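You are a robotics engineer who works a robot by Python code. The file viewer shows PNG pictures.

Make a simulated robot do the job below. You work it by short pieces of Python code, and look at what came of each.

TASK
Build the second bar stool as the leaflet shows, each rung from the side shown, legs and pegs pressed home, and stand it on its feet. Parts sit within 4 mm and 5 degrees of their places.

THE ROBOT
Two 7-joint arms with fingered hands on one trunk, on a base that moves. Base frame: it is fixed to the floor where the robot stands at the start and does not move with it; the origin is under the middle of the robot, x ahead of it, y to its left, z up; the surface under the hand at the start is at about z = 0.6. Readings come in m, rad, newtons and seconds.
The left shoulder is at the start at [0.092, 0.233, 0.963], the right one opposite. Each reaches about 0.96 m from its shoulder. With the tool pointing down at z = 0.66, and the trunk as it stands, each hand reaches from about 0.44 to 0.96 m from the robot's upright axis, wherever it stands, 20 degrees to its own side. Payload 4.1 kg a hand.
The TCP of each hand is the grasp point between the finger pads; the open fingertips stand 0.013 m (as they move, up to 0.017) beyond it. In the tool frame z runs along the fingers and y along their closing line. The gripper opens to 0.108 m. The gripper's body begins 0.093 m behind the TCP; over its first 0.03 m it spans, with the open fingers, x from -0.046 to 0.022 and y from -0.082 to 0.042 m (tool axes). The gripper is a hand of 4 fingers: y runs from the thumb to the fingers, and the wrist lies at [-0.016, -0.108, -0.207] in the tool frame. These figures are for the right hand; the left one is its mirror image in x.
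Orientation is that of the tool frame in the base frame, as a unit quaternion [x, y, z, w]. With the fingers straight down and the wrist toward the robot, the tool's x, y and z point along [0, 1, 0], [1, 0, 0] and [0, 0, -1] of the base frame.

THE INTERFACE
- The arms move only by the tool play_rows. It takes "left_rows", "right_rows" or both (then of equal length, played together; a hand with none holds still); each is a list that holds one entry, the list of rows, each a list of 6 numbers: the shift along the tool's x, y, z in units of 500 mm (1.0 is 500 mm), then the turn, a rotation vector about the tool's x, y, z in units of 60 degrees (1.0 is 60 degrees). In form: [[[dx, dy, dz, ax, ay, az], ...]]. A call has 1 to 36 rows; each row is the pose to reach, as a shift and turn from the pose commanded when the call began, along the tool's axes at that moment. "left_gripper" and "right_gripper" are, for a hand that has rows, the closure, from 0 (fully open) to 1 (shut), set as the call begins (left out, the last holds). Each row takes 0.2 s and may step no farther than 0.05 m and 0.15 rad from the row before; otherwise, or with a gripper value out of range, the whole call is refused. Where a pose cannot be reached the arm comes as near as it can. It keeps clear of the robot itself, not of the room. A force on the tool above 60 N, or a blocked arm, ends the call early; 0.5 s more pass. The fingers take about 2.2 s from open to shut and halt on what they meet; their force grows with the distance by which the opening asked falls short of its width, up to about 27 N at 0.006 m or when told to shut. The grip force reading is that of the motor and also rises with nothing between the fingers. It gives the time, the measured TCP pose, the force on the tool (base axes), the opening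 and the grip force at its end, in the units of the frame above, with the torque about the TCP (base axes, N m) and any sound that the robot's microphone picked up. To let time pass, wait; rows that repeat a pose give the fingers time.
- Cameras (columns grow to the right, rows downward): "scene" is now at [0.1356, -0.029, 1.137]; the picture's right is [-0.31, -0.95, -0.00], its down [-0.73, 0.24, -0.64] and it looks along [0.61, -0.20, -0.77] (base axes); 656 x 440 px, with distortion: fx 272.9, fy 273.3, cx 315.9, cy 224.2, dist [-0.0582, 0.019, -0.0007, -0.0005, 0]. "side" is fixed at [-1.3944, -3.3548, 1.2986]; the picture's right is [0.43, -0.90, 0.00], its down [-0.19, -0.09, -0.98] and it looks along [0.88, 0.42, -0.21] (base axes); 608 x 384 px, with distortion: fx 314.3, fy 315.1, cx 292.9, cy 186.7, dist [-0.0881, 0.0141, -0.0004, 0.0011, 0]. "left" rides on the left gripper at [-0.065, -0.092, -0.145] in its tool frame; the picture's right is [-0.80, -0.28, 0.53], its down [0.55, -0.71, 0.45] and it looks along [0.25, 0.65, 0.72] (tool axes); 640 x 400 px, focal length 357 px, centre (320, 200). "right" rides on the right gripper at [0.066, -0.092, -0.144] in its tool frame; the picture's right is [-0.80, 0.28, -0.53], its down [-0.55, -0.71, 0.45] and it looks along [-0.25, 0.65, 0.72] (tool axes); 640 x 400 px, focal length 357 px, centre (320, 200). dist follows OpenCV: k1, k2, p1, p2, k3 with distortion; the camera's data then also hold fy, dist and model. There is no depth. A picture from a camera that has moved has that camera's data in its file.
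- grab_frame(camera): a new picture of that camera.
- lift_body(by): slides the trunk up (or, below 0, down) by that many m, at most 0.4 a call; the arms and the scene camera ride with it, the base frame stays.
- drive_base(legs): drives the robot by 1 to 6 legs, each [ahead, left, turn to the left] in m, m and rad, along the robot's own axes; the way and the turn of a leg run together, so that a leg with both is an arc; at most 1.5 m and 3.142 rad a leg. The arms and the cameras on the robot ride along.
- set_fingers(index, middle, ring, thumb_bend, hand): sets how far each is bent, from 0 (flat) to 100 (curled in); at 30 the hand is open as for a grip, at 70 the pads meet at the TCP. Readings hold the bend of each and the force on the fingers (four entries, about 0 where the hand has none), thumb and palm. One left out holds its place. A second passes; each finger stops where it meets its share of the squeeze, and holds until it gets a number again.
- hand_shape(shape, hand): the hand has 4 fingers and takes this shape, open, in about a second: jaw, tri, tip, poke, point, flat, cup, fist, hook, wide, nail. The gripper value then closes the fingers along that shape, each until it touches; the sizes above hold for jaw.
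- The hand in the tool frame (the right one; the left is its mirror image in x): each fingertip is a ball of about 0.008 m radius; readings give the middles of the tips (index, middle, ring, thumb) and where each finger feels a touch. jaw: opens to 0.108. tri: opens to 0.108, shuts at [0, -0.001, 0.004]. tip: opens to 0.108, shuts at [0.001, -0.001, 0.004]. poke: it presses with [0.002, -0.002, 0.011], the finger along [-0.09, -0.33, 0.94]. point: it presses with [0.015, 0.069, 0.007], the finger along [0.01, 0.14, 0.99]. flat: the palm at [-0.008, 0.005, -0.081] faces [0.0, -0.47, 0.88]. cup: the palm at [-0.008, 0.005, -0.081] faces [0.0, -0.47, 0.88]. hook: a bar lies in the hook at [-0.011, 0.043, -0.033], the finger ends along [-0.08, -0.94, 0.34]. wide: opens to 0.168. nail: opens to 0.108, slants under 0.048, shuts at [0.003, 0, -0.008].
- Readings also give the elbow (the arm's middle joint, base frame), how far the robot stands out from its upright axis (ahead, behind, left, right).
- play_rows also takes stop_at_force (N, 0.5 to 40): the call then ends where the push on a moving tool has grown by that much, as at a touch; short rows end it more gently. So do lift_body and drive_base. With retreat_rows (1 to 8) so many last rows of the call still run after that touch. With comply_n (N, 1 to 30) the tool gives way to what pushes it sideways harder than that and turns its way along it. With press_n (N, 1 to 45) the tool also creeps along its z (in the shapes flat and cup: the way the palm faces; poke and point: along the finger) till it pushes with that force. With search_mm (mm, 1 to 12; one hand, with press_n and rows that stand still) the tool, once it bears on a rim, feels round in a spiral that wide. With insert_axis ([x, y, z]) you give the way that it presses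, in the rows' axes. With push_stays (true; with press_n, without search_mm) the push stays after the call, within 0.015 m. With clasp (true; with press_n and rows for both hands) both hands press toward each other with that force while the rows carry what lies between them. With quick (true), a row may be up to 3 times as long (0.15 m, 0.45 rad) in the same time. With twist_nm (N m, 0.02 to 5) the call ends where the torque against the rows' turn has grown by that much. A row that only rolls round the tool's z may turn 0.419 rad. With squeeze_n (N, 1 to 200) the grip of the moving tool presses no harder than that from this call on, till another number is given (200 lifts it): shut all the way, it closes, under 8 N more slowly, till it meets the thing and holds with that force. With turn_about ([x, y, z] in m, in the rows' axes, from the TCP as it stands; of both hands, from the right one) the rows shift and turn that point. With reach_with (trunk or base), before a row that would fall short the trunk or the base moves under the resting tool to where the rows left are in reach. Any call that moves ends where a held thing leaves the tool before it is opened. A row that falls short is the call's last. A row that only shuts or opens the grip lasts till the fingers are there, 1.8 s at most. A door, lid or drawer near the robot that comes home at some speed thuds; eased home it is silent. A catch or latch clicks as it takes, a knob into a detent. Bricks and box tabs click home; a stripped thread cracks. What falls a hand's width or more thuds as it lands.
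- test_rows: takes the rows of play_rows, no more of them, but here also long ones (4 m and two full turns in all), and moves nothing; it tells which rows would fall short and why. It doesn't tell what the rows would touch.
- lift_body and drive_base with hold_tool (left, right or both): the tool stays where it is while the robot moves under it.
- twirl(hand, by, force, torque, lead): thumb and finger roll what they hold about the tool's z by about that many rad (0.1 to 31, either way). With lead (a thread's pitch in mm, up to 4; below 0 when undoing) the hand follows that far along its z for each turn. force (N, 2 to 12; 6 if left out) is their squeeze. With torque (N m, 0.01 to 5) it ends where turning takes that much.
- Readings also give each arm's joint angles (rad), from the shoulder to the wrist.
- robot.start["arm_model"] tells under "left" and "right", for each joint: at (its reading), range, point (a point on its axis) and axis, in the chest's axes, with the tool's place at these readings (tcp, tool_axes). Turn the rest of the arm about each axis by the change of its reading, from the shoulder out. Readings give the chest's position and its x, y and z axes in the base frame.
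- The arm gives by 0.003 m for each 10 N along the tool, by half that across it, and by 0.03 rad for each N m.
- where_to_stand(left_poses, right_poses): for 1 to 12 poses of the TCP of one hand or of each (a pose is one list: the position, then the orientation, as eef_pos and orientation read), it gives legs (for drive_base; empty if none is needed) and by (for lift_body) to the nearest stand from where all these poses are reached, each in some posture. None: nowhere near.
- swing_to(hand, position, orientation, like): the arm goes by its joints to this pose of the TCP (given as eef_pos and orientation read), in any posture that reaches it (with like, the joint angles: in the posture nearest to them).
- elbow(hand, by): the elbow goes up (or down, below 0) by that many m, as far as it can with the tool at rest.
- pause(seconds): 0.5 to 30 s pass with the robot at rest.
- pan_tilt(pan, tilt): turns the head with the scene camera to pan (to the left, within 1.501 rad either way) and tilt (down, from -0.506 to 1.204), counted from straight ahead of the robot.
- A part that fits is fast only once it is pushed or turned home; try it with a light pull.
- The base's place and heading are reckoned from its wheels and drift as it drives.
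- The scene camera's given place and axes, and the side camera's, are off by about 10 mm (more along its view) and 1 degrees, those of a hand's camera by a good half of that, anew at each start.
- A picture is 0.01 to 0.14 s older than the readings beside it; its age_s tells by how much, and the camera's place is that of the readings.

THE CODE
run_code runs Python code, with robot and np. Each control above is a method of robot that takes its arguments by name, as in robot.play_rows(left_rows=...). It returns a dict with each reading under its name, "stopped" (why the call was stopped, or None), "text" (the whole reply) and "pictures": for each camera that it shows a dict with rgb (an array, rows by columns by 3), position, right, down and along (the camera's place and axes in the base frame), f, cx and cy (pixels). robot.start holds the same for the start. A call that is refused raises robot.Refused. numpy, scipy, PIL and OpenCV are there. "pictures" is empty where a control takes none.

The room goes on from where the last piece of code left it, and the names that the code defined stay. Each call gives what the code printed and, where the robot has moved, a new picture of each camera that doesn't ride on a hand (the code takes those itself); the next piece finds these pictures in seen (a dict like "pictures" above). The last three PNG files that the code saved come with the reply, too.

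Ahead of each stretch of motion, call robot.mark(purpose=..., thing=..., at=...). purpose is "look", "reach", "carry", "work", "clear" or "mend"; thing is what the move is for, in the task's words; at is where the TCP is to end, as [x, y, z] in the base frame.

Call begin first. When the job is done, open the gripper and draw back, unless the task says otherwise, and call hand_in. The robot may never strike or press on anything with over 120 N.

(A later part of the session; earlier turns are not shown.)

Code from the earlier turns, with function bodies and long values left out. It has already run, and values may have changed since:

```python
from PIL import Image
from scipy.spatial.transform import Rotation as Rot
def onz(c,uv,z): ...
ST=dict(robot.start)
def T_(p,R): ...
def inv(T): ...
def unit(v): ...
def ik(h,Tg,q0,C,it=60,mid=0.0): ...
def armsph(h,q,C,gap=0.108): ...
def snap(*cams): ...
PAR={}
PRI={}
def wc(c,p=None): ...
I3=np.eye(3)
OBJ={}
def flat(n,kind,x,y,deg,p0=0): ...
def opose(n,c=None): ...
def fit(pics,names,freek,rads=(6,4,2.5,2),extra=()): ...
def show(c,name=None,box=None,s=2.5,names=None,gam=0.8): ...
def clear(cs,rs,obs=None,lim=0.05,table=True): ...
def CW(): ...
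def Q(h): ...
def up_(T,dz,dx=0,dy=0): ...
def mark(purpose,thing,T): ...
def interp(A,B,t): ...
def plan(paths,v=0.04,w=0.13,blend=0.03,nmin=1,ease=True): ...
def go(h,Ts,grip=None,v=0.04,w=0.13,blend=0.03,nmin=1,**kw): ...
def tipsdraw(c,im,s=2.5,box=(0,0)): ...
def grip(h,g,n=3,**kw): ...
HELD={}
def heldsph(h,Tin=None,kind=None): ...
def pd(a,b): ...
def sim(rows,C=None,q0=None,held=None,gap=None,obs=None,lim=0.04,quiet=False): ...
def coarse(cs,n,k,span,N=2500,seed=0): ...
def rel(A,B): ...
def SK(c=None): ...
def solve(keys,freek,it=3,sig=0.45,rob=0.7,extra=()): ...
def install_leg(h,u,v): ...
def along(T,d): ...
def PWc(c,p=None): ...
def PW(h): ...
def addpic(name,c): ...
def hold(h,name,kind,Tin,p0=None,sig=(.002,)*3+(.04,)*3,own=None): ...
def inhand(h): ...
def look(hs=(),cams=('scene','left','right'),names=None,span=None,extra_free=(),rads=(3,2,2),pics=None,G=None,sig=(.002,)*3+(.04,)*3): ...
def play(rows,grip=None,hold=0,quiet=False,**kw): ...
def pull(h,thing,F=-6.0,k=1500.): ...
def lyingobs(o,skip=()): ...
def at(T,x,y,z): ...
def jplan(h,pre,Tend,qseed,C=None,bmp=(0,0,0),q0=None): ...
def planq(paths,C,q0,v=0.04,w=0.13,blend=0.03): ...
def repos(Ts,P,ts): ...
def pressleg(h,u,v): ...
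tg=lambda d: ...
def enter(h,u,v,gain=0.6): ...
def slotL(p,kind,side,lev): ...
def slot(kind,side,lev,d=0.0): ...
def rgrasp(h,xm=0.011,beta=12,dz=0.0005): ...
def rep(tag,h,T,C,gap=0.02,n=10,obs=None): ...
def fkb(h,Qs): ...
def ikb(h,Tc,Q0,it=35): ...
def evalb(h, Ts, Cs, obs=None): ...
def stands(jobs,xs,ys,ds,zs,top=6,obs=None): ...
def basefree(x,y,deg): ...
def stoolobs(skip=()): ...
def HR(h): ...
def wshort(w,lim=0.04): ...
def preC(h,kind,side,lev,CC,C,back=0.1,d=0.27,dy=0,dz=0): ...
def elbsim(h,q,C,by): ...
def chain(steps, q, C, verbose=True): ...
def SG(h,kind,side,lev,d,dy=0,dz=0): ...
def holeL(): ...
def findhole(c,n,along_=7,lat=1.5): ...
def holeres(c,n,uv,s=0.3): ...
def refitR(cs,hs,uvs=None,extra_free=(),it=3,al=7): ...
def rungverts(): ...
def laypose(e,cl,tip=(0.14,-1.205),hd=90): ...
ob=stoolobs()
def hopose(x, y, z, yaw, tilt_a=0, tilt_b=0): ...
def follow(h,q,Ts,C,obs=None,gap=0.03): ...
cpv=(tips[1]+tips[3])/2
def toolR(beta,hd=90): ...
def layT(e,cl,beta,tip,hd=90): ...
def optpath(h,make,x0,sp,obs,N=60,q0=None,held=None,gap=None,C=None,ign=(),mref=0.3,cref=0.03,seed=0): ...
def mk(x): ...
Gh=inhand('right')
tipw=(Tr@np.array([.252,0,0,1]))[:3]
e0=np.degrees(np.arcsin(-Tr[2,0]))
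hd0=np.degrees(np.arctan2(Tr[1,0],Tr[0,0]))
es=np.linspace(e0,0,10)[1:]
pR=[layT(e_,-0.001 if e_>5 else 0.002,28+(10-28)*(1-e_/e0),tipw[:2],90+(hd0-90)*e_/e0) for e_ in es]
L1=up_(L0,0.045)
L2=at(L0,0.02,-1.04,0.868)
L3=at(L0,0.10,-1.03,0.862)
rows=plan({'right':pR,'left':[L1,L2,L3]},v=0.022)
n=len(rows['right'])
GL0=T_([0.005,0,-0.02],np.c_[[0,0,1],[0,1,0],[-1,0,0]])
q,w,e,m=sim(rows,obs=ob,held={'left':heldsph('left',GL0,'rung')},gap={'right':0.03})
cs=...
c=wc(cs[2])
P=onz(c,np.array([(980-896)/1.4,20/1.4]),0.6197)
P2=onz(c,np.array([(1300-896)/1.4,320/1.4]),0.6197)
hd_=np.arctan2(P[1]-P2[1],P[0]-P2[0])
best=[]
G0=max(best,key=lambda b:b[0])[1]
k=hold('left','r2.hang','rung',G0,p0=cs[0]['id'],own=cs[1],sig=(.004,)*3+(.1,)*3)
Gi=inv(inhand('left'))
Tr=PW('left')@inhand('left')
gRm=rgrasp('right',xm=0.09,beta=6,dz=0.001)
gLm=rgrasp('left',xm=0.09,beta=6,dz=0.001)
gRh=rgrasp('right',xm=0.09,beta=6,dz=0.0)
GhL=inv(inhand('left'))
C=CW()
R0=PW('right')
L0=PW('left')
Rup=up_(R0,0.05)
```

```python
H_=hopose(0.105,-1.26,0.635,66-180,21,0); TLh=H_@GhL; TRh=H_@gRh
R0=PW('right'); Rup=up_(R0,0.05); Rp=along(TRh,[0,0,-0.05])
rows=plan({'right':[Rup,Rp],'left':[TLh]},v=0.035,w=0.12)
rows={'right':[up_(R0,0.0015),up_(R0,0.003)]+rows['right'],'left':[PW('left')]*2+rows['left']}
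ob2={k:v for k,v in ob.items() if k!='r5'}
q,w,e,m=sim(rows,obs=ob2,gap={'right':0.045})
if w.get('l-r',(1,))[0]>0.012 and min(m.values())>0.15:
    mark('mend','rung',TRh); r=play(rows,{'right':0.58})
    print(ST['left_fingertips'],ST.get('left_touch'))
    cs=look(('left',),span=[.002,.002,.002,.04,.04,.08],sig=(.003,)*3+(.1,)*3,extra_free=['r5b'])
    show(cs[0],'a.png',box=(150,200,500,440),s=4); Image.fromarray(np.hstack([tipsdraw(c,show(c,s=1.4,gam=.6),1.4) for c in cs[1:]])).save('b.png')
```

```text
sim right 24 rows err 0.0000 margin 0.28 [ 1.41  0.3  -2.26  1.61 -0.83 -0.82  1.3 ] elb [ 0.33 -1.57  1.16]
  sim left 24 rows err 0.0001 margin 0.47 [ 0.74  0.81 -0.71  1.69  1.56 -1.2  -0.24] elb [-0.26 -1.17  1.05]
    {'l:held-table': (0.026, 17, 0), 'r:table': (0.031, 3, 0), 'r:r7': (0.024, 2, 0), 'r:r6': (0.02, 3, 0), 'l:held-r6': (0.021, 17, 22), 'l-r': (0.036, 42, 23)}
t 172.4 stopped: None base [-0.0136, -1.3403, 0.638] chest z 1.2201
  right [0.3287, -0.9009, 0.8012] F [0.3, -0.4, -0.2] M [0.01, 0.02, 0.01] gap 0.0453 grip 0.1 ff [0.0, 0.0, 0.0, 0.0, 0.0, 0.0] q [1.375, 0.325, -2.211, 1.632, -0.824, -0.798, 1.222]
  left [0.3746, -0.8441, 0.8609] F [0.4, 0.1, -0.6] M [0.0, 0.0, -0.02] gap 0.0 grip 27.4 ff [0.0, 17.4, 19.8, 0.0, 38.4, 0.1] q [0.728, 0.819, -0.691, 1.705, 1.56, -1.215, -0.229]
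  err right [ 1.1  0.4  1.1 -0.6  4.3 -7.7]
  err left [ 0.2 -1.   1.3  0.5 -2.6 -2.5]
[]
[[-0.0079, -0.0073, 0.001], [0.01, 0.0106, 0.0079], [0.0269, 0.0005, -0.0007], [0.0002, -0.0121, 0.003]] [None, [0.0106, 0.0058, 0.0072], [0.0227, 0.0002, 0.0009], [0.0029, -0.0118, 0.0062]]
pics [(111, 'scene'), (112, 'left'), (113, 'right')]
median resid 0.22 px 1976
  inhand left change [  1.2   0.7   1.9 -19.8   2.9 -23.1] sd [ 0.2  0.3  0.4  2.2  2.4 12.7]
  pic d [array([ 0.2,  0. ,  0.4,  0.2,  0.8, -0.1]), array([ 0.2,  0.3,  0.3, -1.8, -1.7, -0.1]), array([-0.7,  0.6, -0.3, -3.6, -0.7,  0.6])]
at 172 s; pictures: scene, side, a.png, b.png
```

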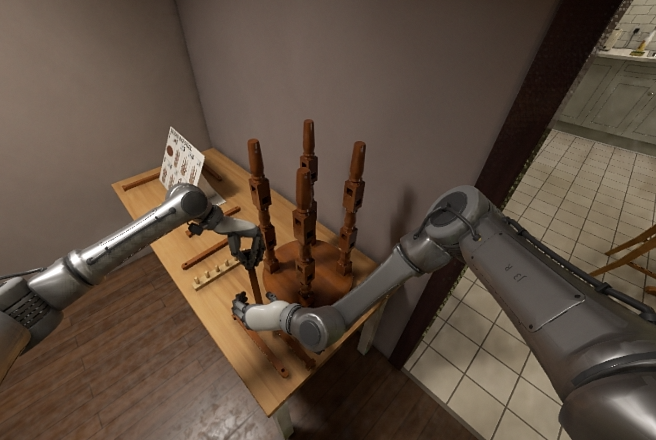

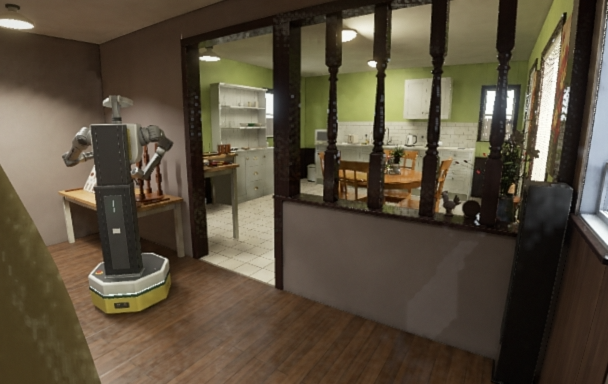

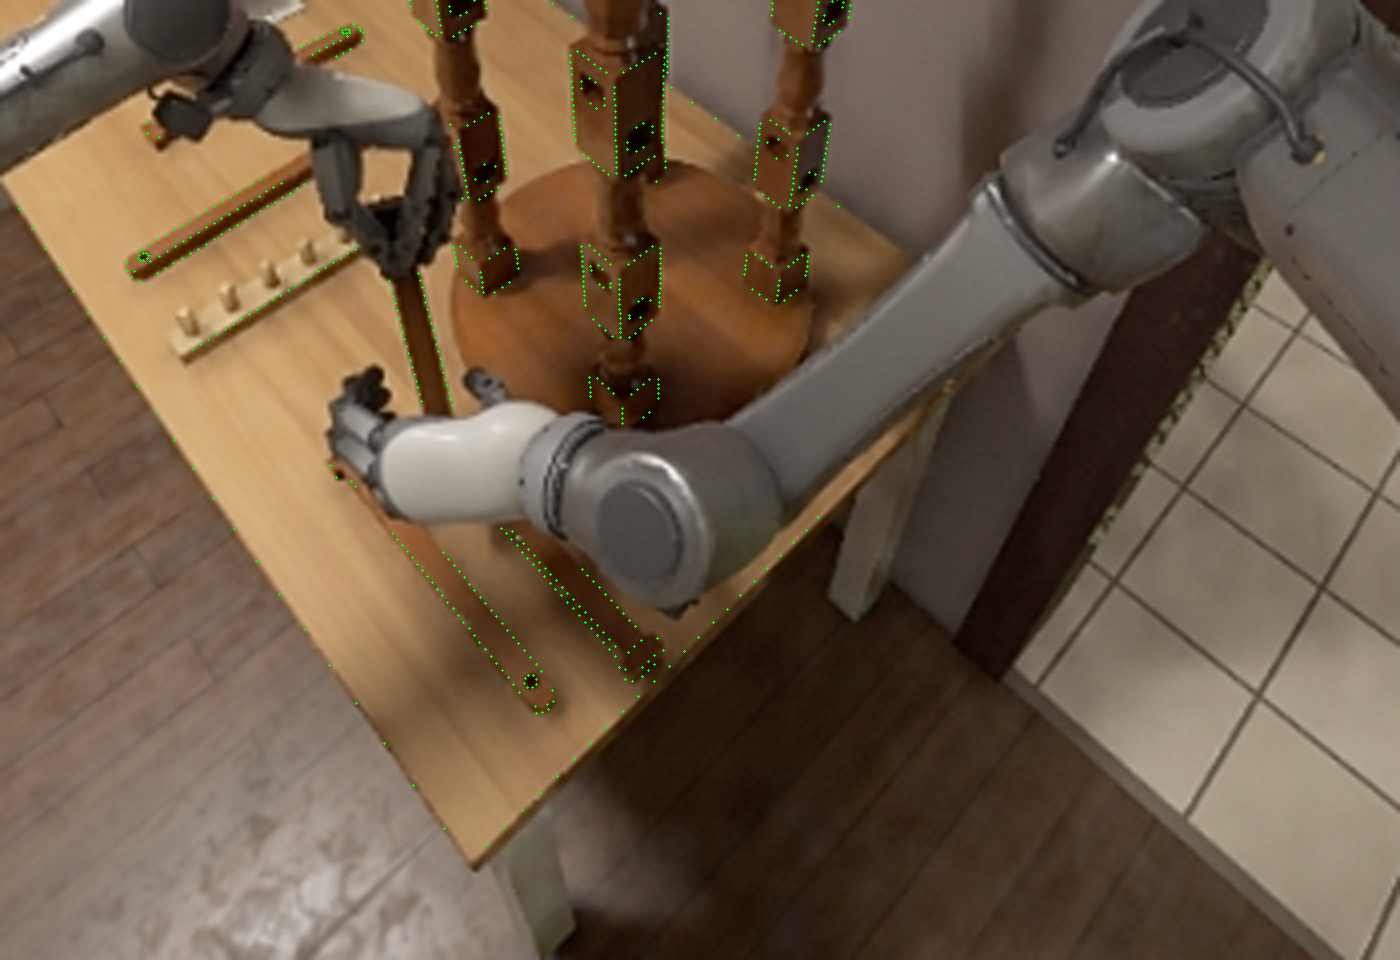

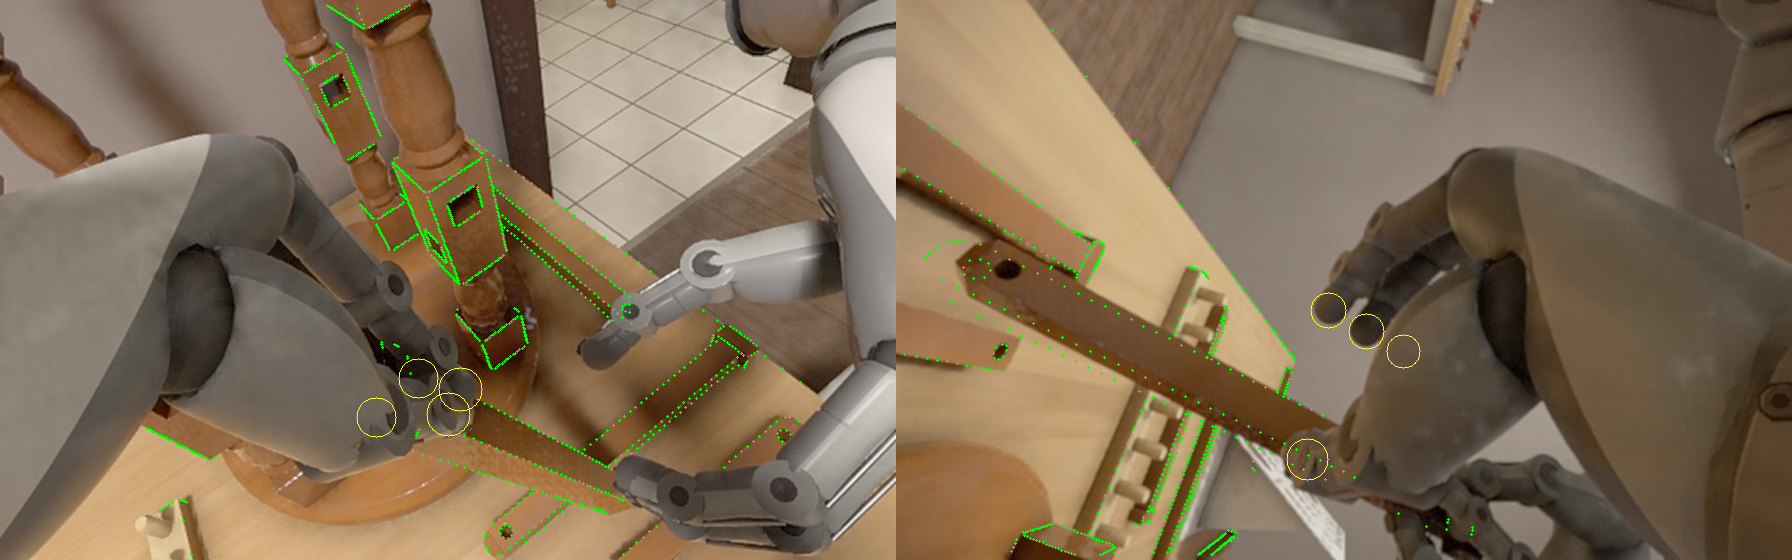

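```python
k=HELD['left']; PRI[k]=(PRI[k][0],np.array([.004,.004,.02,.1,.1,.1]))
ex=[holeres(cs[2],k,np.array([(1008-896)/1.4-0.15,270/1.4-0.15]),0.7)]
for i in range(3): sd=fit(cs,None,[k,'r5b'],(3,2),extra=ex)
print(inhand('left').round(4),ex[0][0](PAR),PAR['r5b'])
Hn=opose(k,cs[2]); TRh=Hn@T_([0,0.003,0],I3)@gRh; print(rel(PW('right'),TRh))
show(cs[2],'a.png',s=2,gam=0.6)
rows=plan({'right':[TRh]},v=0.02); q,w,e,m=sim(rows,obs=ob2,gap={'right':0.045},held={})
```

```text
median resid 0.23 px 1963
median resid 0.22 px 2005
median resid 0.23 px 2006
[[-0.0476 -0.1065 -0.9932  0.0148]
 [-0.034   0.9939 -0.1049 -0.0026]
 [ 0.9983  0.0288 -0.051  -0.0203]
 [ 0.      0.      0.      1.    ]] [-0.3919 -0.0924] [ 0.1435 -1.4136  1.5775]
[-9.99 -4.62 54.22 -1.57  1.57  0.43]
  sim right 5 rows err 0.0000 margin 0.36 [ 1.35  0.3  -2.15  1.39 -1.02 -0.6   1.47] elb [ 0.33 -1.58  1.13]
    {'l-r': (0.036, 3, 4)}
at 172 s; pictures: a.png
```

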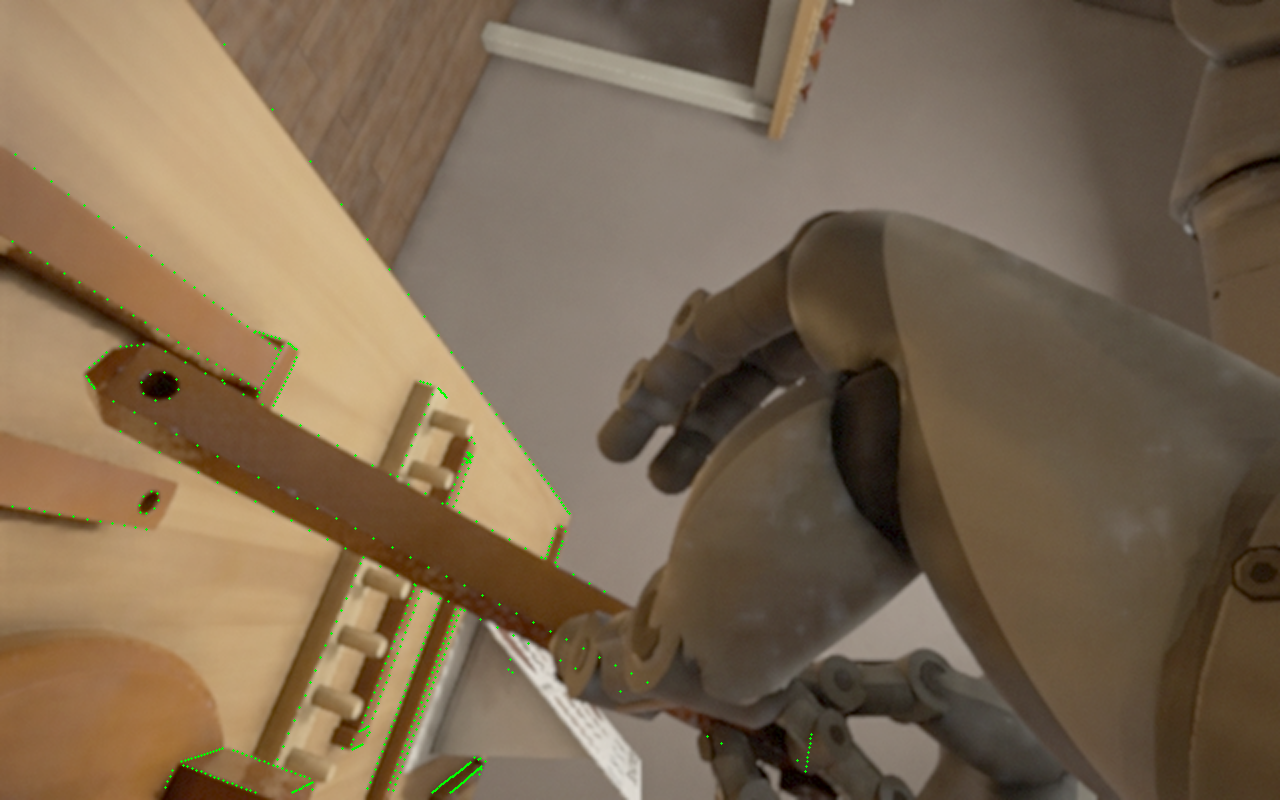

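```python
TRh=Hn@T_([0,-0.001,0],I3)@gRh
mark('mend','rung',TRh); r=go('right',TRh,v=0.02)
cs=look(('left',),sig=(.002,.002,.004)+(.04,)*3); Hn=opose(HELD['left'],cs[2]); d=rel(Hn@gRh,PW('right')); print('off',d)
if np.abs(d[1:3]).max()<3.5:
    r=grip('right',1.0,4); print(ST.get('right_touch'))
    cs=snap('scene','left','right')
Image.fromarray(np.hstack([tipsdraw(c,show(c,s=1.4,gam=.6),1.4) for c in cs[1:]])).save('b.png')
```

```text
t 173.8 stopped: None base [-0.0136, -1.3403, 0.638] chest z 1.2217
  right [0.3605, -0.8602, 0.7865] F [0.1, -0.9, 0.1] M [0.0, 0.0, 0.02] gap 0.0453 grip 0.0 ff [0.0, 0.0, 0.0, 0.0, 0.1, 0.0] q [1.351, 0.295, -2.149, 1.398, -0.99, -0.604, 1.436]
  err right [-2.3  1.2 -0.5 -0.5  8.5  0.6]
[]
pics [(114, 'scene'), (115, 'left'), (116, 'right')]
median resid 0.25 px 1954
  inhand left change [-0.3 -0.1 -0.1 -2.2  1.7  3.1] sd [ 0.4  0.4  0.3  1.9  2.6 10.9]
  pic d [array([ 0.2, -0.1,  0.2,  0.2,  0.9,  0. ]), array([ 0.2, -0.2,  0.1, -1.7,  1.3,  1.1]), array([-0.1,  2. , -1.4, -1.1,  0.5, -1. ])]
off [-0.93 -0.6  -0.55 -0.   -0.06 -0.4 ]
t 176.3 stopped: None base [-0.0136, -1.3403, 0.638] chest z 1.2217
  right [0.3595, -0.8583, 0.7852] F [0.1, 0.4, 0.7] M [-0.03, -0.06, 0.04] gap 0.0138 grip 27.3 ff [13.5, 6.8, 5.0, 0.0, 24.9, 0.0] q [1.349, 0.297, -2.143, 1.393, -1.005, -0.595, 1.452]
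  tips [[0.0092, 0.0148, 0.0043], [-0.0097, 0.015, 0.0038], [-0.0265, 0.0151, 0.0002], [-0.0004, -0.0145, 0.0031]] ['left_mean force: [0.39, -0.1, -0.87]', 'left_touch: [-, [0.0108, 0.0059, 0.0082], [0.0235, 0.0008, 0.0005], [0.003, -0.0124, 0.0065]]', 'right_mean force: [-0.37, 0.01, 0.3]', 'right_touch: [[0.0089, 0.01, 0.004], [-0.01, 0.0108, 0.0041], [-0.0267, 0.0106, -0.0001], [0.0006, -0.01, 0.0025]]']
[[0.0089, 0.01, 0.004], [-0.01, 0.0108, 0.0041], [-0.0267, 0.0106, -0.0001], [0.0006, -0.01, 0.0025]]
pics [(117, 'scene'), (118, 'left'), (119, 'right')]
at 176 s; pictures: scene, side, b.png
```

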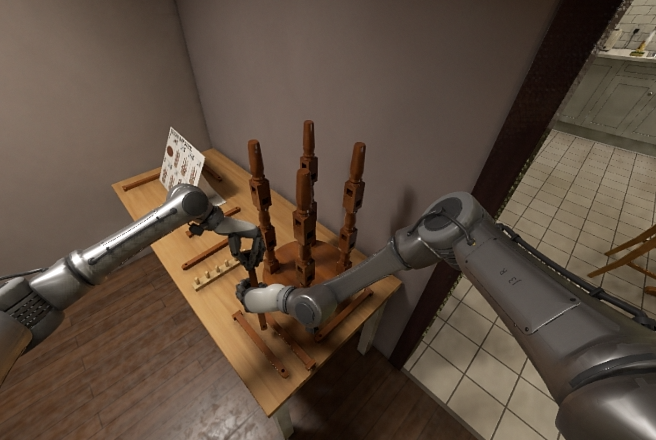

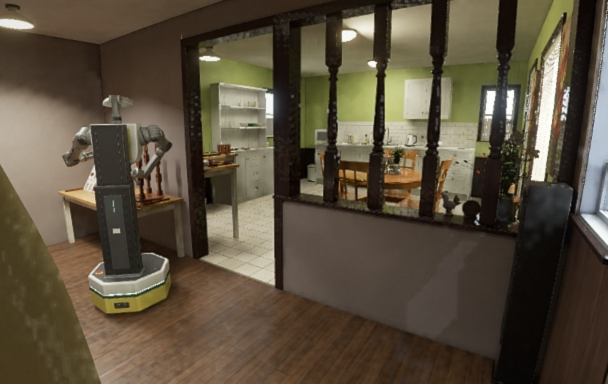

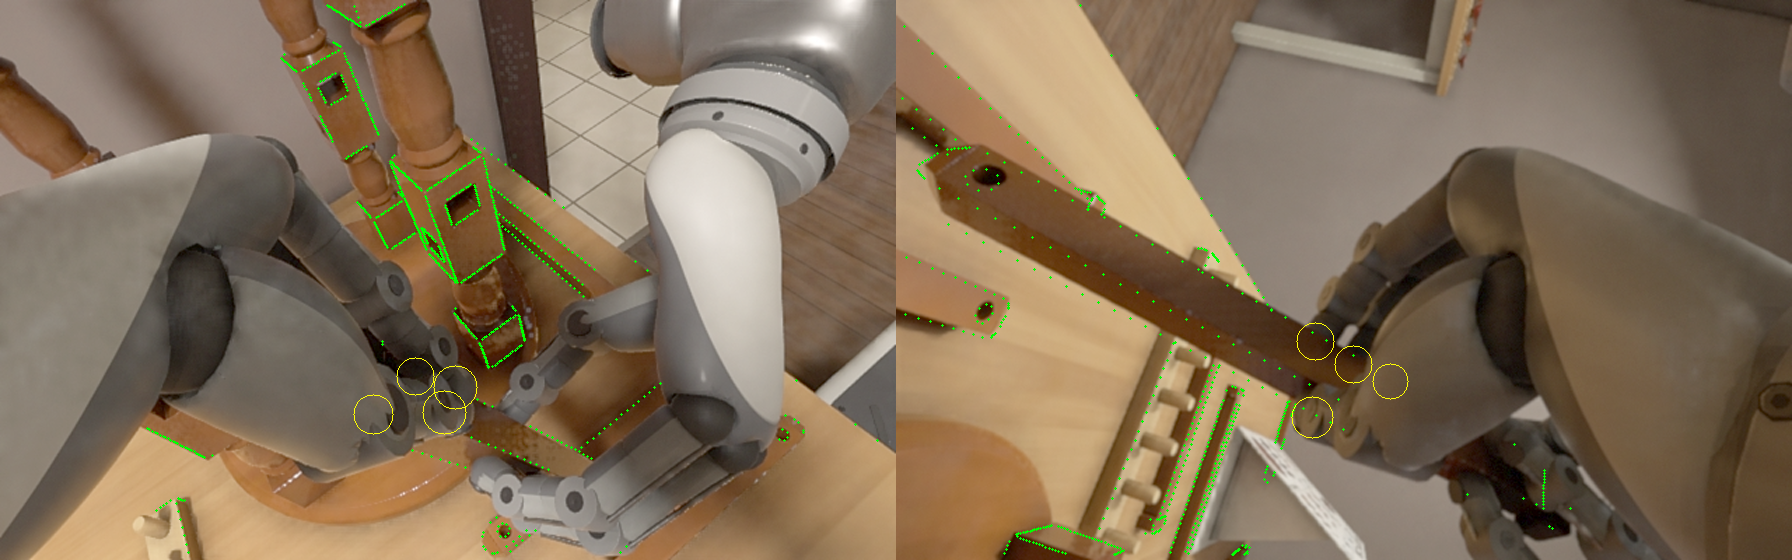

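```python
Hn=opose(HELD['left'],cs[2]); G0=inv(PW('right'))@Hn
OBJ[HELD['left']]['p1']=cs[0]['id']; HELD.pop('left')
hold('right','r2','rung',G0,p0=cs[0]['id']); cs=look(('right',),pics=cs,span=[.002,.002,.002,.02,.02,.02]); print(rel(inv(gRm),inhand('right')))
R0=PW('right'); L0=PW('left'); Rpre=SG('right','L',1,0,0.268); Lpre=up_(opose('r6')@gLm,0.06)
Rmid=at(interp(R0,Rpre,0.45),0.17,-1.45,0.80); Rmid2=at(interp(R0,Rpre,0.85),0.34,-1.49,0.795)
rR=plan({'right':[Rmid,Rmid2,Rpre]},v=0.035,w=0.11)['right']
L1=along(L0,[0,0,-0.05]); rL=plan({'left':[L1,at(interp(L1,Lpre,0.3),0.08,-1.17,0.88),Lpre]},v=0.03,nmin=len(rR)+1)['left']
rows={'left':[L0]*5+rL,'right':[R0]*(5+len(rL)-len(rR))+rR}
rows['right']=[R0]*8+rR; rows['left']=[L0]*4+plan({'left':[L1]},v=0.025)['left']; k0=len(rows['left'])
rows['left']+=planq({'left':[at(interp(L1,Lpre,0.3),0.08,-1.17,0.88),Lpre]},CW(),{'left':ik('left',L1,Q('left'),CW())[0]},v=0.02)['left']
n=max(len(v) for v in rows.values()); rows={h:v+[v[-1]]*(n-len(v)) for h,v in rows.items()}
q,w,e,m=sim(rows,obs=ob,gap={'left':0.05})
rows2=planq({'right':[SG('right','L',1,0,0.135)]},CW(),q); sim(rows2,q0=q,obs=ob);
```

```text
median resid 0.24 px 1877
  inhand right change [0.6 2.8 2.5 9.7 1.9 8.6] sd [ 0.3  0.2  0.3 10.5  3.2  2.3]
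  pic d [array([ 0.1, -0.1,  0.2,  0.1,  0.9,  0.2]), array([-1. , -0.2,  0.9,  0.9,  1.1,  1.9]), array([-0.5,  2.1, -1.1,  0.3,  0.6,  0.4])]
[ 1.93 -1.05 -0.09  0.89  0.13 -0.61]
  sim left 35 rows err 0.0002 margin 0.58 [ 0.26  0.73 -0.8   1.85  0.75 -0.84  0.06] elb [-0.36 -1.27  0.94]
  sim right 35 rows err 0.0001 margin 0.29 [ 0.66  0.75 -1.1   1.84  0.27 -1.61  1.97] elb [ 0.38 -1.83  1.01]
    {'r:held-table': (0.039, 17, 0), 'r:held-r6': (0.024, 17, 8), 'r:held-r5': (0.027, 17, 0), 'l-r': (-0.001, 0, 9), 'l:L-1+1': (0.039, 7, 7), 'r:held-L-1-1': (0.024, 0, 13), 'r:held-L+1-1': (0.015, 17, 34)}
  sim right 5 rows err 0.0000 margin 0.40 [ 0.87  0.47 -1.14  1.42  0.33 -1.54  1.93] elb [ 0.35 -1.7   1.02]
    {'r:held-L+1-1': (-0.032, 12, 3), 'r:L+1-1': (0.018, 0, 4), 'r:L-1-1': (0.035, 14, 3)}
at 176 s; pictures: none, as the robot has not moved
```

```python
def pad(rows):
    n=max(len(v) for v in rows.values()); return {h:v+[v[-1]]*(n-len(v)) for h,v in rows.items()}
L1=along(L0,[0,0,-0.075]); Lm=at(interp(L1,Lpre,0.3),0.07,-1.14,0.90)
rl=plan({'left':[L1,Lm,Lpre]},v=0.02)['left']
rows=pad({'left':[L0]*3+rl,'right':[R0]*7+rR})
q,w,e,m=sim(rows,obs=ob,gap={'left':0.045})
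if w.get('l-r',(1,))[0]>0.012:
    mark('carry','rung',Rpre); r=play(rows,{'left':0.58})
    cs=look(('right',),span=[.001,.001,.001,.02,.02,.02],extra_free=['r6','r5b']); print(rel(inv(gRm),inhand('right')))
    def rungerr(h,kind,side,lev):
        A=inv(slot(kind,side,lev))@PW(h)@inhand(h); tip=A@np.array([.252,0,0,1]); e=Rot.from_matrix(A[:3,:3]).as_rotvec()
        print('  d %.1f tip(x,y,z) %s head(y,z) %s rot %s'%(-A[0,3]*1000,(tip[:3]*1000).round(1),(A[1:3,3]*1000).round(1),np.degrees(e).round(2))); return A
    rungerr('right','L',1,0)
    Image.fromarray(np.hstack([tipsdraw(c,show(c,s=1.4,gam=.6),1.4) for c in cs[1:]])).save('b.png'); show(cs[0],'a.png',box=(220,180,480,360),s=5)
```

```text
sim left 34 rows err 0.0001 margin 0.59 [ 0.26  0.72 -0.79  1.85  0.75 -0.84  0.06] elb [-0.36 -1.28  0.94]
  sim right 34 rows err 0.0001 margin 0.29 [ 0.66  0.75 -1.1   1.84  0.27 -1.61  1.97] elb [ 0.38 -1.83  1.01]
    {'r:held-table': (0.039, 17, 0), 'r:held-r6': (0.024, 17, 7), 'r:held-r5': (0.027, 17, 0), 'l-r': (0.001, 3, 4), 'l:L-1+1': (0.038, 7, 6), 'r:held-L-1-1': (0.024, 0, 12), 'r:held-L+1-1': (0.015, 17, 33)}
at 176 s; pictures: none, as the robot has not moved
```

```python
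def rungerr(h,kind,side,lev):
    A=inv(slot(kind,side,lev))@PW(h)@inhand(h); tip=A@np.array([.252,0,0,1]); e=Rot.from_matrix(A[:3,:3]).as_rotvec()
    print('  d %.1f tip(x,y,z) %s head(y,z) %s rot %s'%(-A[0,3]*1000,(tip[:3]*1000).round(1),(A[1:3,3]*1000).round(1),np.degrees(e).round(2))); return A
def both(cs,s=1.4,name='b.png'): Image.fromarray(np.hstack([tipsdraw(c,show(c,s=s,gam=.6),s) for c in cs if c['cam'] in('left','right')])).save(name)
mark('carry','rung',Rpre); r=play(rows,{'left':0.5})
cs=look(('right',),span=[.001,.001,.001,.02,.02,.02],extra_free=['r6','r5b']); print(rel(inv(gRm),inhand('right')))
rungerr('right','L',1,0)
both(cs); show(cs[0],'a.png',box=(220,180,480,360),s=5)
```

```text
t 185.2 stopped: None base [-0.0136, -1.3403, 0.638] chest z 1.2206
  left [0.2983, -0.8888, 0.675] F [0.7, 0.0, -0.4] M [0.03, -0.01, -0.01] gap 0.0538 grip 0.1 ff [0.1, 0.1, 0.0, 0.1, 0.1, 0.1] q [0.244, 0.721, -0.778, 1.855, 0.752, -0.838, 0.049]
  right [0.6374, -1.1542, 0.7874] F [0.1, -0.8, -0.3] M [-0.04, 0.04, 0.0] gap 0.0136 grip 27.1 ff [13.8, 7.1, 3.6, 0.1, 24.4, 0.0] q [0.661, 0.744, -1.101, 1.84, 0.264, -1.609, 1.972]
  err left [-0.2  1.   0.7  1.   5.5 -4.5]
  err right [-0.6 -0.   2.1 -3.1 -5.3  3.2]
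[]
pics [(120, 'scene'), (121, 'left'), (122, 'right')]
median resid 0.24 px 1674
  inhand right change [ -0.9  -1.1  -2.6  -6.3 -18.5  27.2] sd [ 0.5  0.2  0.3 11.9  5.3  3.6]
  pic d [array([ 0.4, -0.1,  0. ,  0.3,  0.8, -0.2]), array([-1.2, -0.9, -0.6, -0.1,  0.5, -0.2]), array([-0.2, -0.2, -1.1, -2.3,  0.7, -1.5])]
[ 0.67  2.68  4.2   0.69  1.18 -2.21]
  d 268.7 tip(x,y,z) [-16.9  -3.3  -3.3] head(y,z) [4.1 0.2] rot [ 0.12  0.78 -1.69]
at 185 s; pictures: scene, side, b.png, a.png
```

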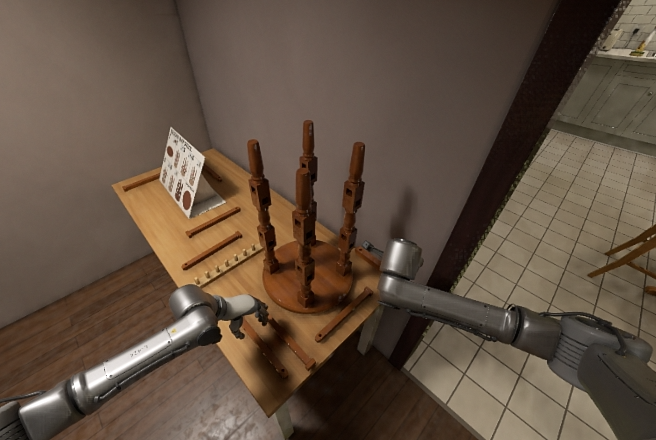

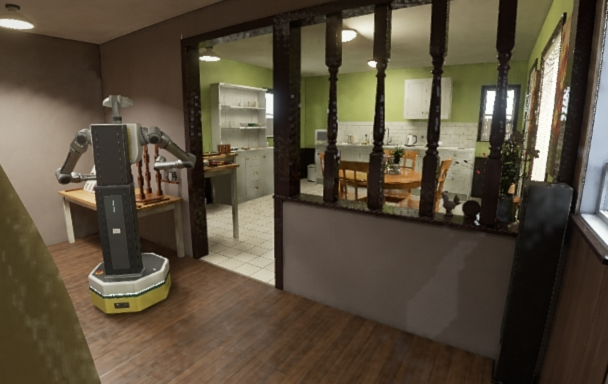

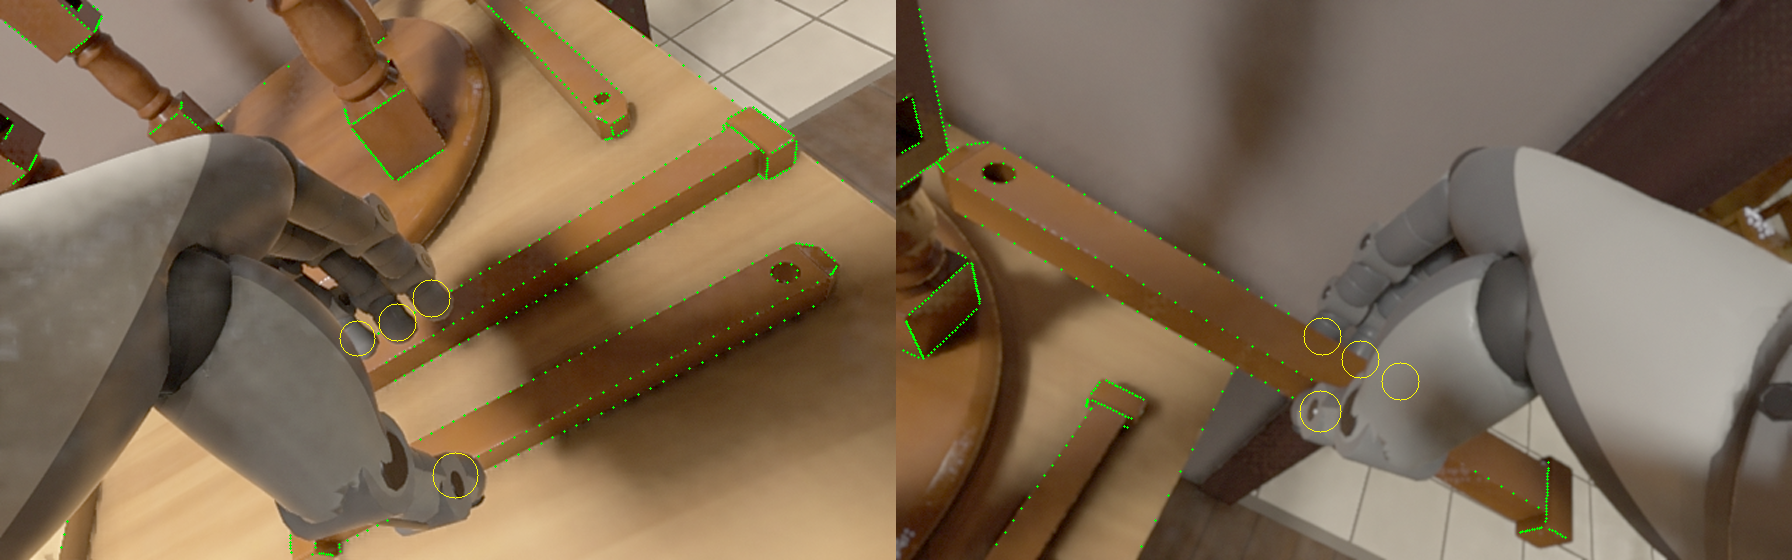

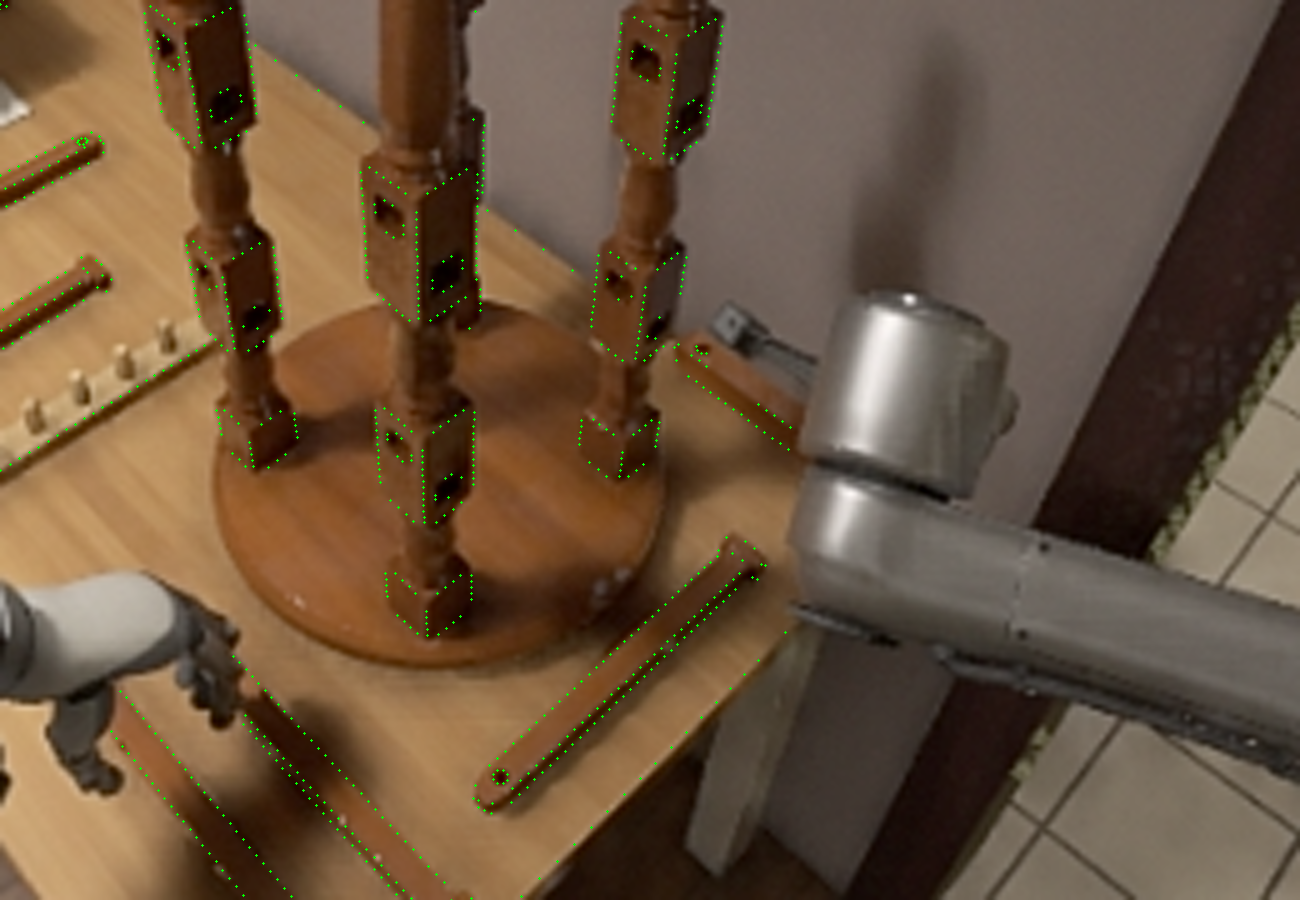

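```python
def strokerows(h,kind,side,lev,d1,dfix=0.011,step=0.005,gain=0.8,dy=0,dz=0):
    T0=PW(h); A=inv(slot(kind,side,lev))@T0@inhand(h); d0=-A[0,3]; Tf=SG(h,kind,side,lev,d0,dy,dz); Tc=interp(T0,Tf,gain); ax=slot(kind,side,lev)[:3,0]
    n=max(2,int(np.ceil((d0-d1)/step/2))); out=[]; ds=np.r_[np.linspace(0,dfix,4)[1:],np.linspace(dfix,d0-d1,n)[1:]] if d0-d1>dfix+0.002 else np.linspace(0,d0-d1,4)[1:]
    for s in ds:
        T=interp(T0,Tc,min(1,s/dfix)).copy(); T[:3,3]+=ax*s; out.append(T)
    return out
rows={'right':strokerows('right','L',1,0,0.195)}
mark('work','rung into the legs',rows['right'][-1]); r=play(rows,stop_at_force=3.5)
cs=look(('right',),cams=('scene','right'),span=[.001,.001,.001,.02,.02,.02]); print(rel(inv(gRm),inhand('right'))); rungerr('right','L',1,0)
both(cs,2); show(cs[0],'a.png',box=(220,180,480,360),s=5)
```

```text
t 188.8 stopped: None base [-0.0136, -1.3403, 0.638] chest z 1.2202
  right [0.6491, -1.0808, 0.7887] F [0.6, -0.1, 0.1] M [0.01, -0.02, 0.02] gap 0.0136 grip 26.8 ff [13.8, 6.9, 3.7, 0.0, 24.5, 0.1] q [0.768, 0.606, -1.122, 1.646, 0.283, -1.564, 1.943]
  err right [ 0.  -0.1 -1.9 -2.2  4.5 -1.4]
[]
pics [(123, 'scene'), (124, 'right')]
median resid 0.23 px 1393
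  inhand right change [-0.   0.2  0.4  8.  -5.8  3.8] sd [ 1.6  0.5  0.8 14.8 15.   9.4]
  pic d [array([ 0.3,  0. ,  0.1,  0.2,  0.8, -0.4]), array([-1. ,  0.4,  1.1, -0.4, -0.9, -0.3])]
[ 0.69  2.74  4.35  1.17  1.52 -2.37]
  d 195.6 tip(x,y,z) [56.4 -1.  -1.2] head(y,z) [1.1 0.2] rot [ 0.24  0.32 -0.48]
at 189 s; pictures: scene, side, b.png, a.png
```

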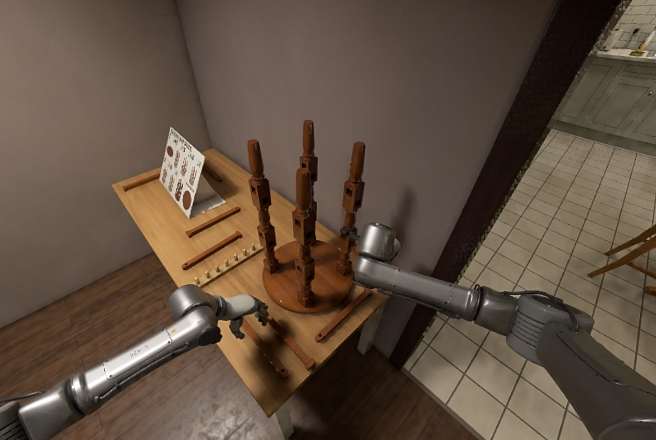

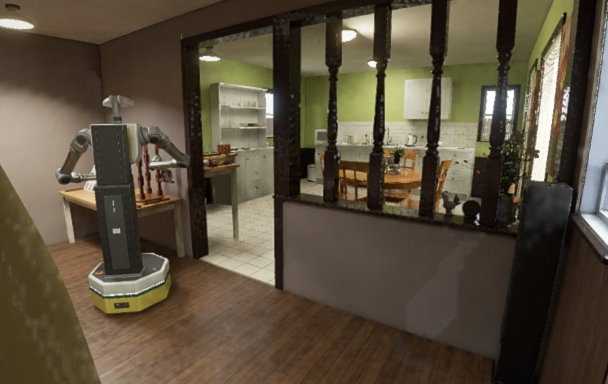

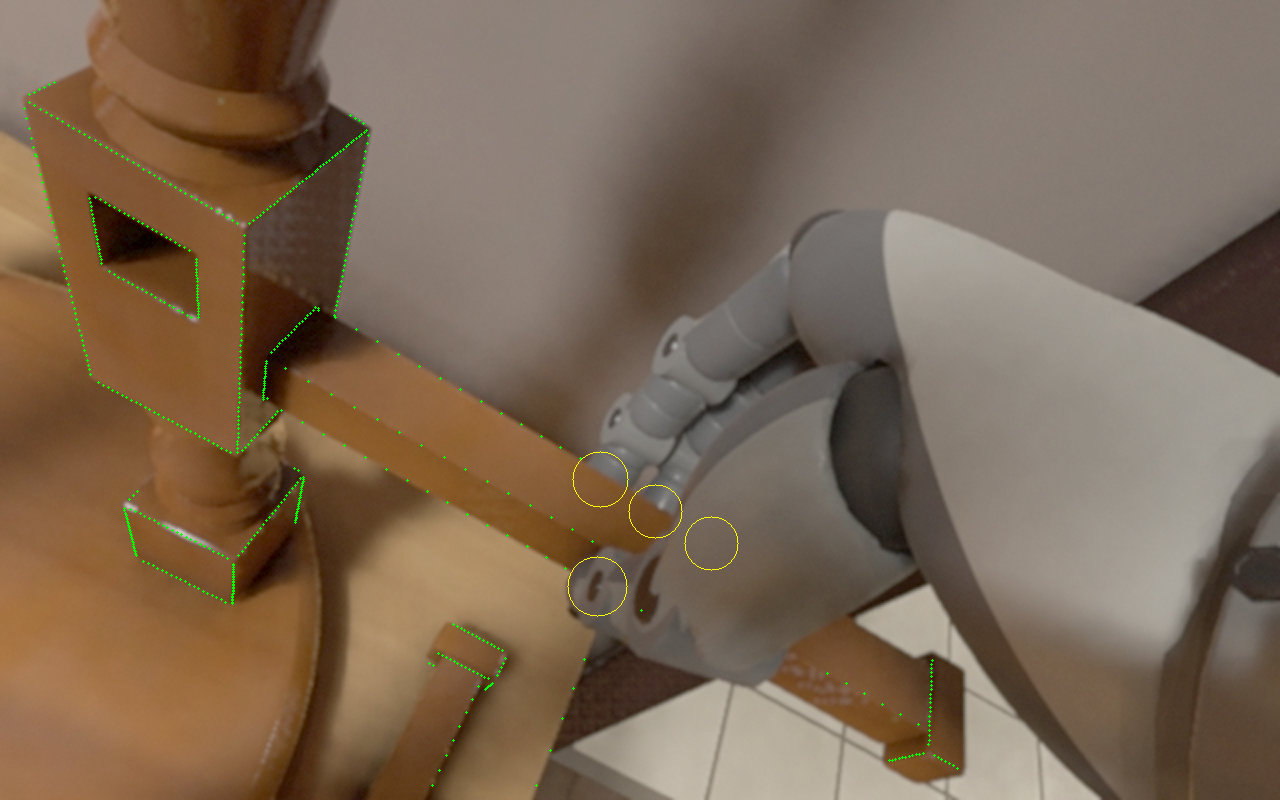

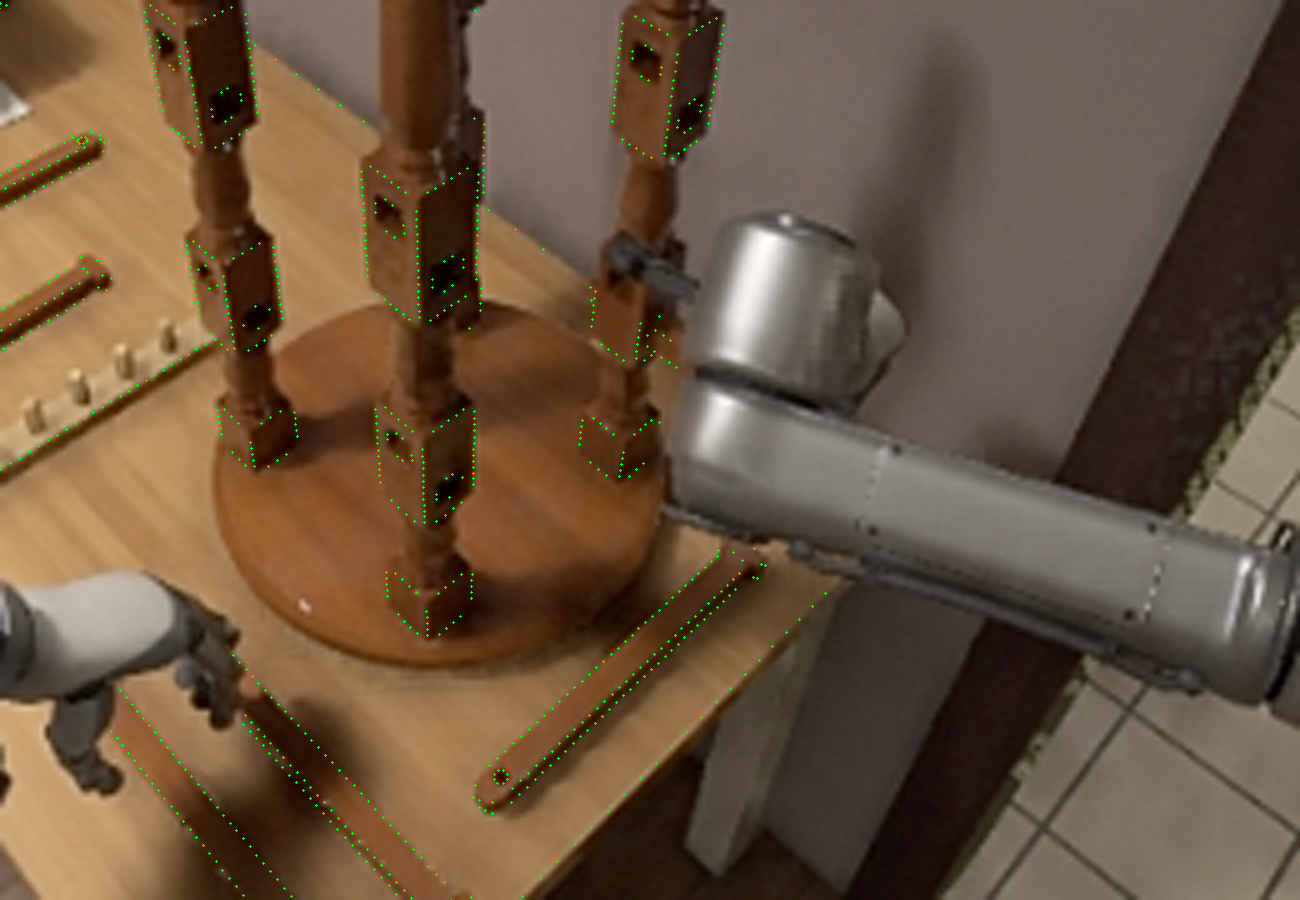

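```python
rows={'right':strokerows('right','L',1,0,0.133,gain=0.5)}
mark('work','rung into the legs',rows['right'][-1]); r=play(rows,stop_at_force=3.5)
def gpush(h,beta=16,gap=0.045,off=0.005):
    # tool pose in the rung frame with the index tip touching the head's end
    G=rgrasp(h,0,beta,0); s=1 if h=='right' else -1; ti=np.array([0.009*s,gap/2+0.008,0.004]); yd=G[:3,1]
    G[:3,3]=np.array([-PAR['rung'][5]-0.009,0,0])+yd*off-G[:3,:3]@ti; return G
def backpath(h,kind,side,lev,d,dz=-0.003):
    S=slot(kind,side,lev,d); T0=PW(h); Gp=gpush(h); A=S@T_([-0.006,0,dz],I3)@Gp; B=A.copy(); B[:3,3]+=B[:3,1]*((T0[:3,3]-B[:3,3])@B[:3,1])
    return T0,B,A
if not r['stopped']:
    A=rungerr('right','L',1,0); d=-A[0,3]
    T0,B,A=backpath('right','L',1,0,d)
    TgL=opose('r6')@gLm
    rows=plan({'right':[B,A],'left':[TgL]},v=0.03,blend=0.008); rows={'right':[T0]*2+rows['right'],'left':[PW('left')]*2+rows['left']}
    q,w,e,m=sim(rows,obs=ob2,held={},gap={'right':.045,'left':.045})
    rows2=planq({'right':[slot('L',1,0,0)@gpush('right')]},CW(),q); sim(rows2,q0=q,obs=ob2,held={},gap={'right':.045,'left':.045})
```

```text
t 192.0 stopped: None base [-0.0136, -1.3403, 0.638] chest z 1.221
  right [0.6589, -1.0185, 0.7884] F [1.1, -2.5, -1.1] M [0.01, -0.03, -0.04] gap 0.0135 grip 27.1 ff [14.6, 7.1, 4.3, 0.0, 23.5, 0.0] q [0.871, 0.475, -1.145, 1.431, 0.318, -1.513, 1.918]
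  err right [-0.1 -1.2 -1.1  9.4 -1.2  0.4]
[]
  d 132.6 tip(x,y,z) [119.4  -0.6  -0.7] head(y,z) [0.5 0.8] rot [ 0.15  0.35 -0.25]
  sim right 9 rows err 0.0001 margin 0.50 [ 0.56  0.76 -1.08  1.91  0.14 -1.5   2.09] elb [ 0.37 -1.87  0.99]
  sim left 9 rows err 0.0002 margin 0.66 [ 0.24  0.65 -0.82  1.68  0.76 -0.73 -0.04] elb [-0.35 -1.3   0.92]
    {'r:L+1-1': (0.015, 0, 0), 'r:L-1-1': (0.034, 14, 0), 'l:r6': (0.007, 1, 6), 'l:table': (0.029, 5, 8)}
  sim right 5 rows err 0.0000 margin 0.50 [ 0.79  0.49 -1.12  1.52  0.22 -1.46  2.05] elb [ 0.35 -1.73  0.99]
    {'r:L-1-1': (0.016, 14, 4), 'r:L+1-1': (0.013, 0, 4)}
at 192 s; pictures: scene, side
```

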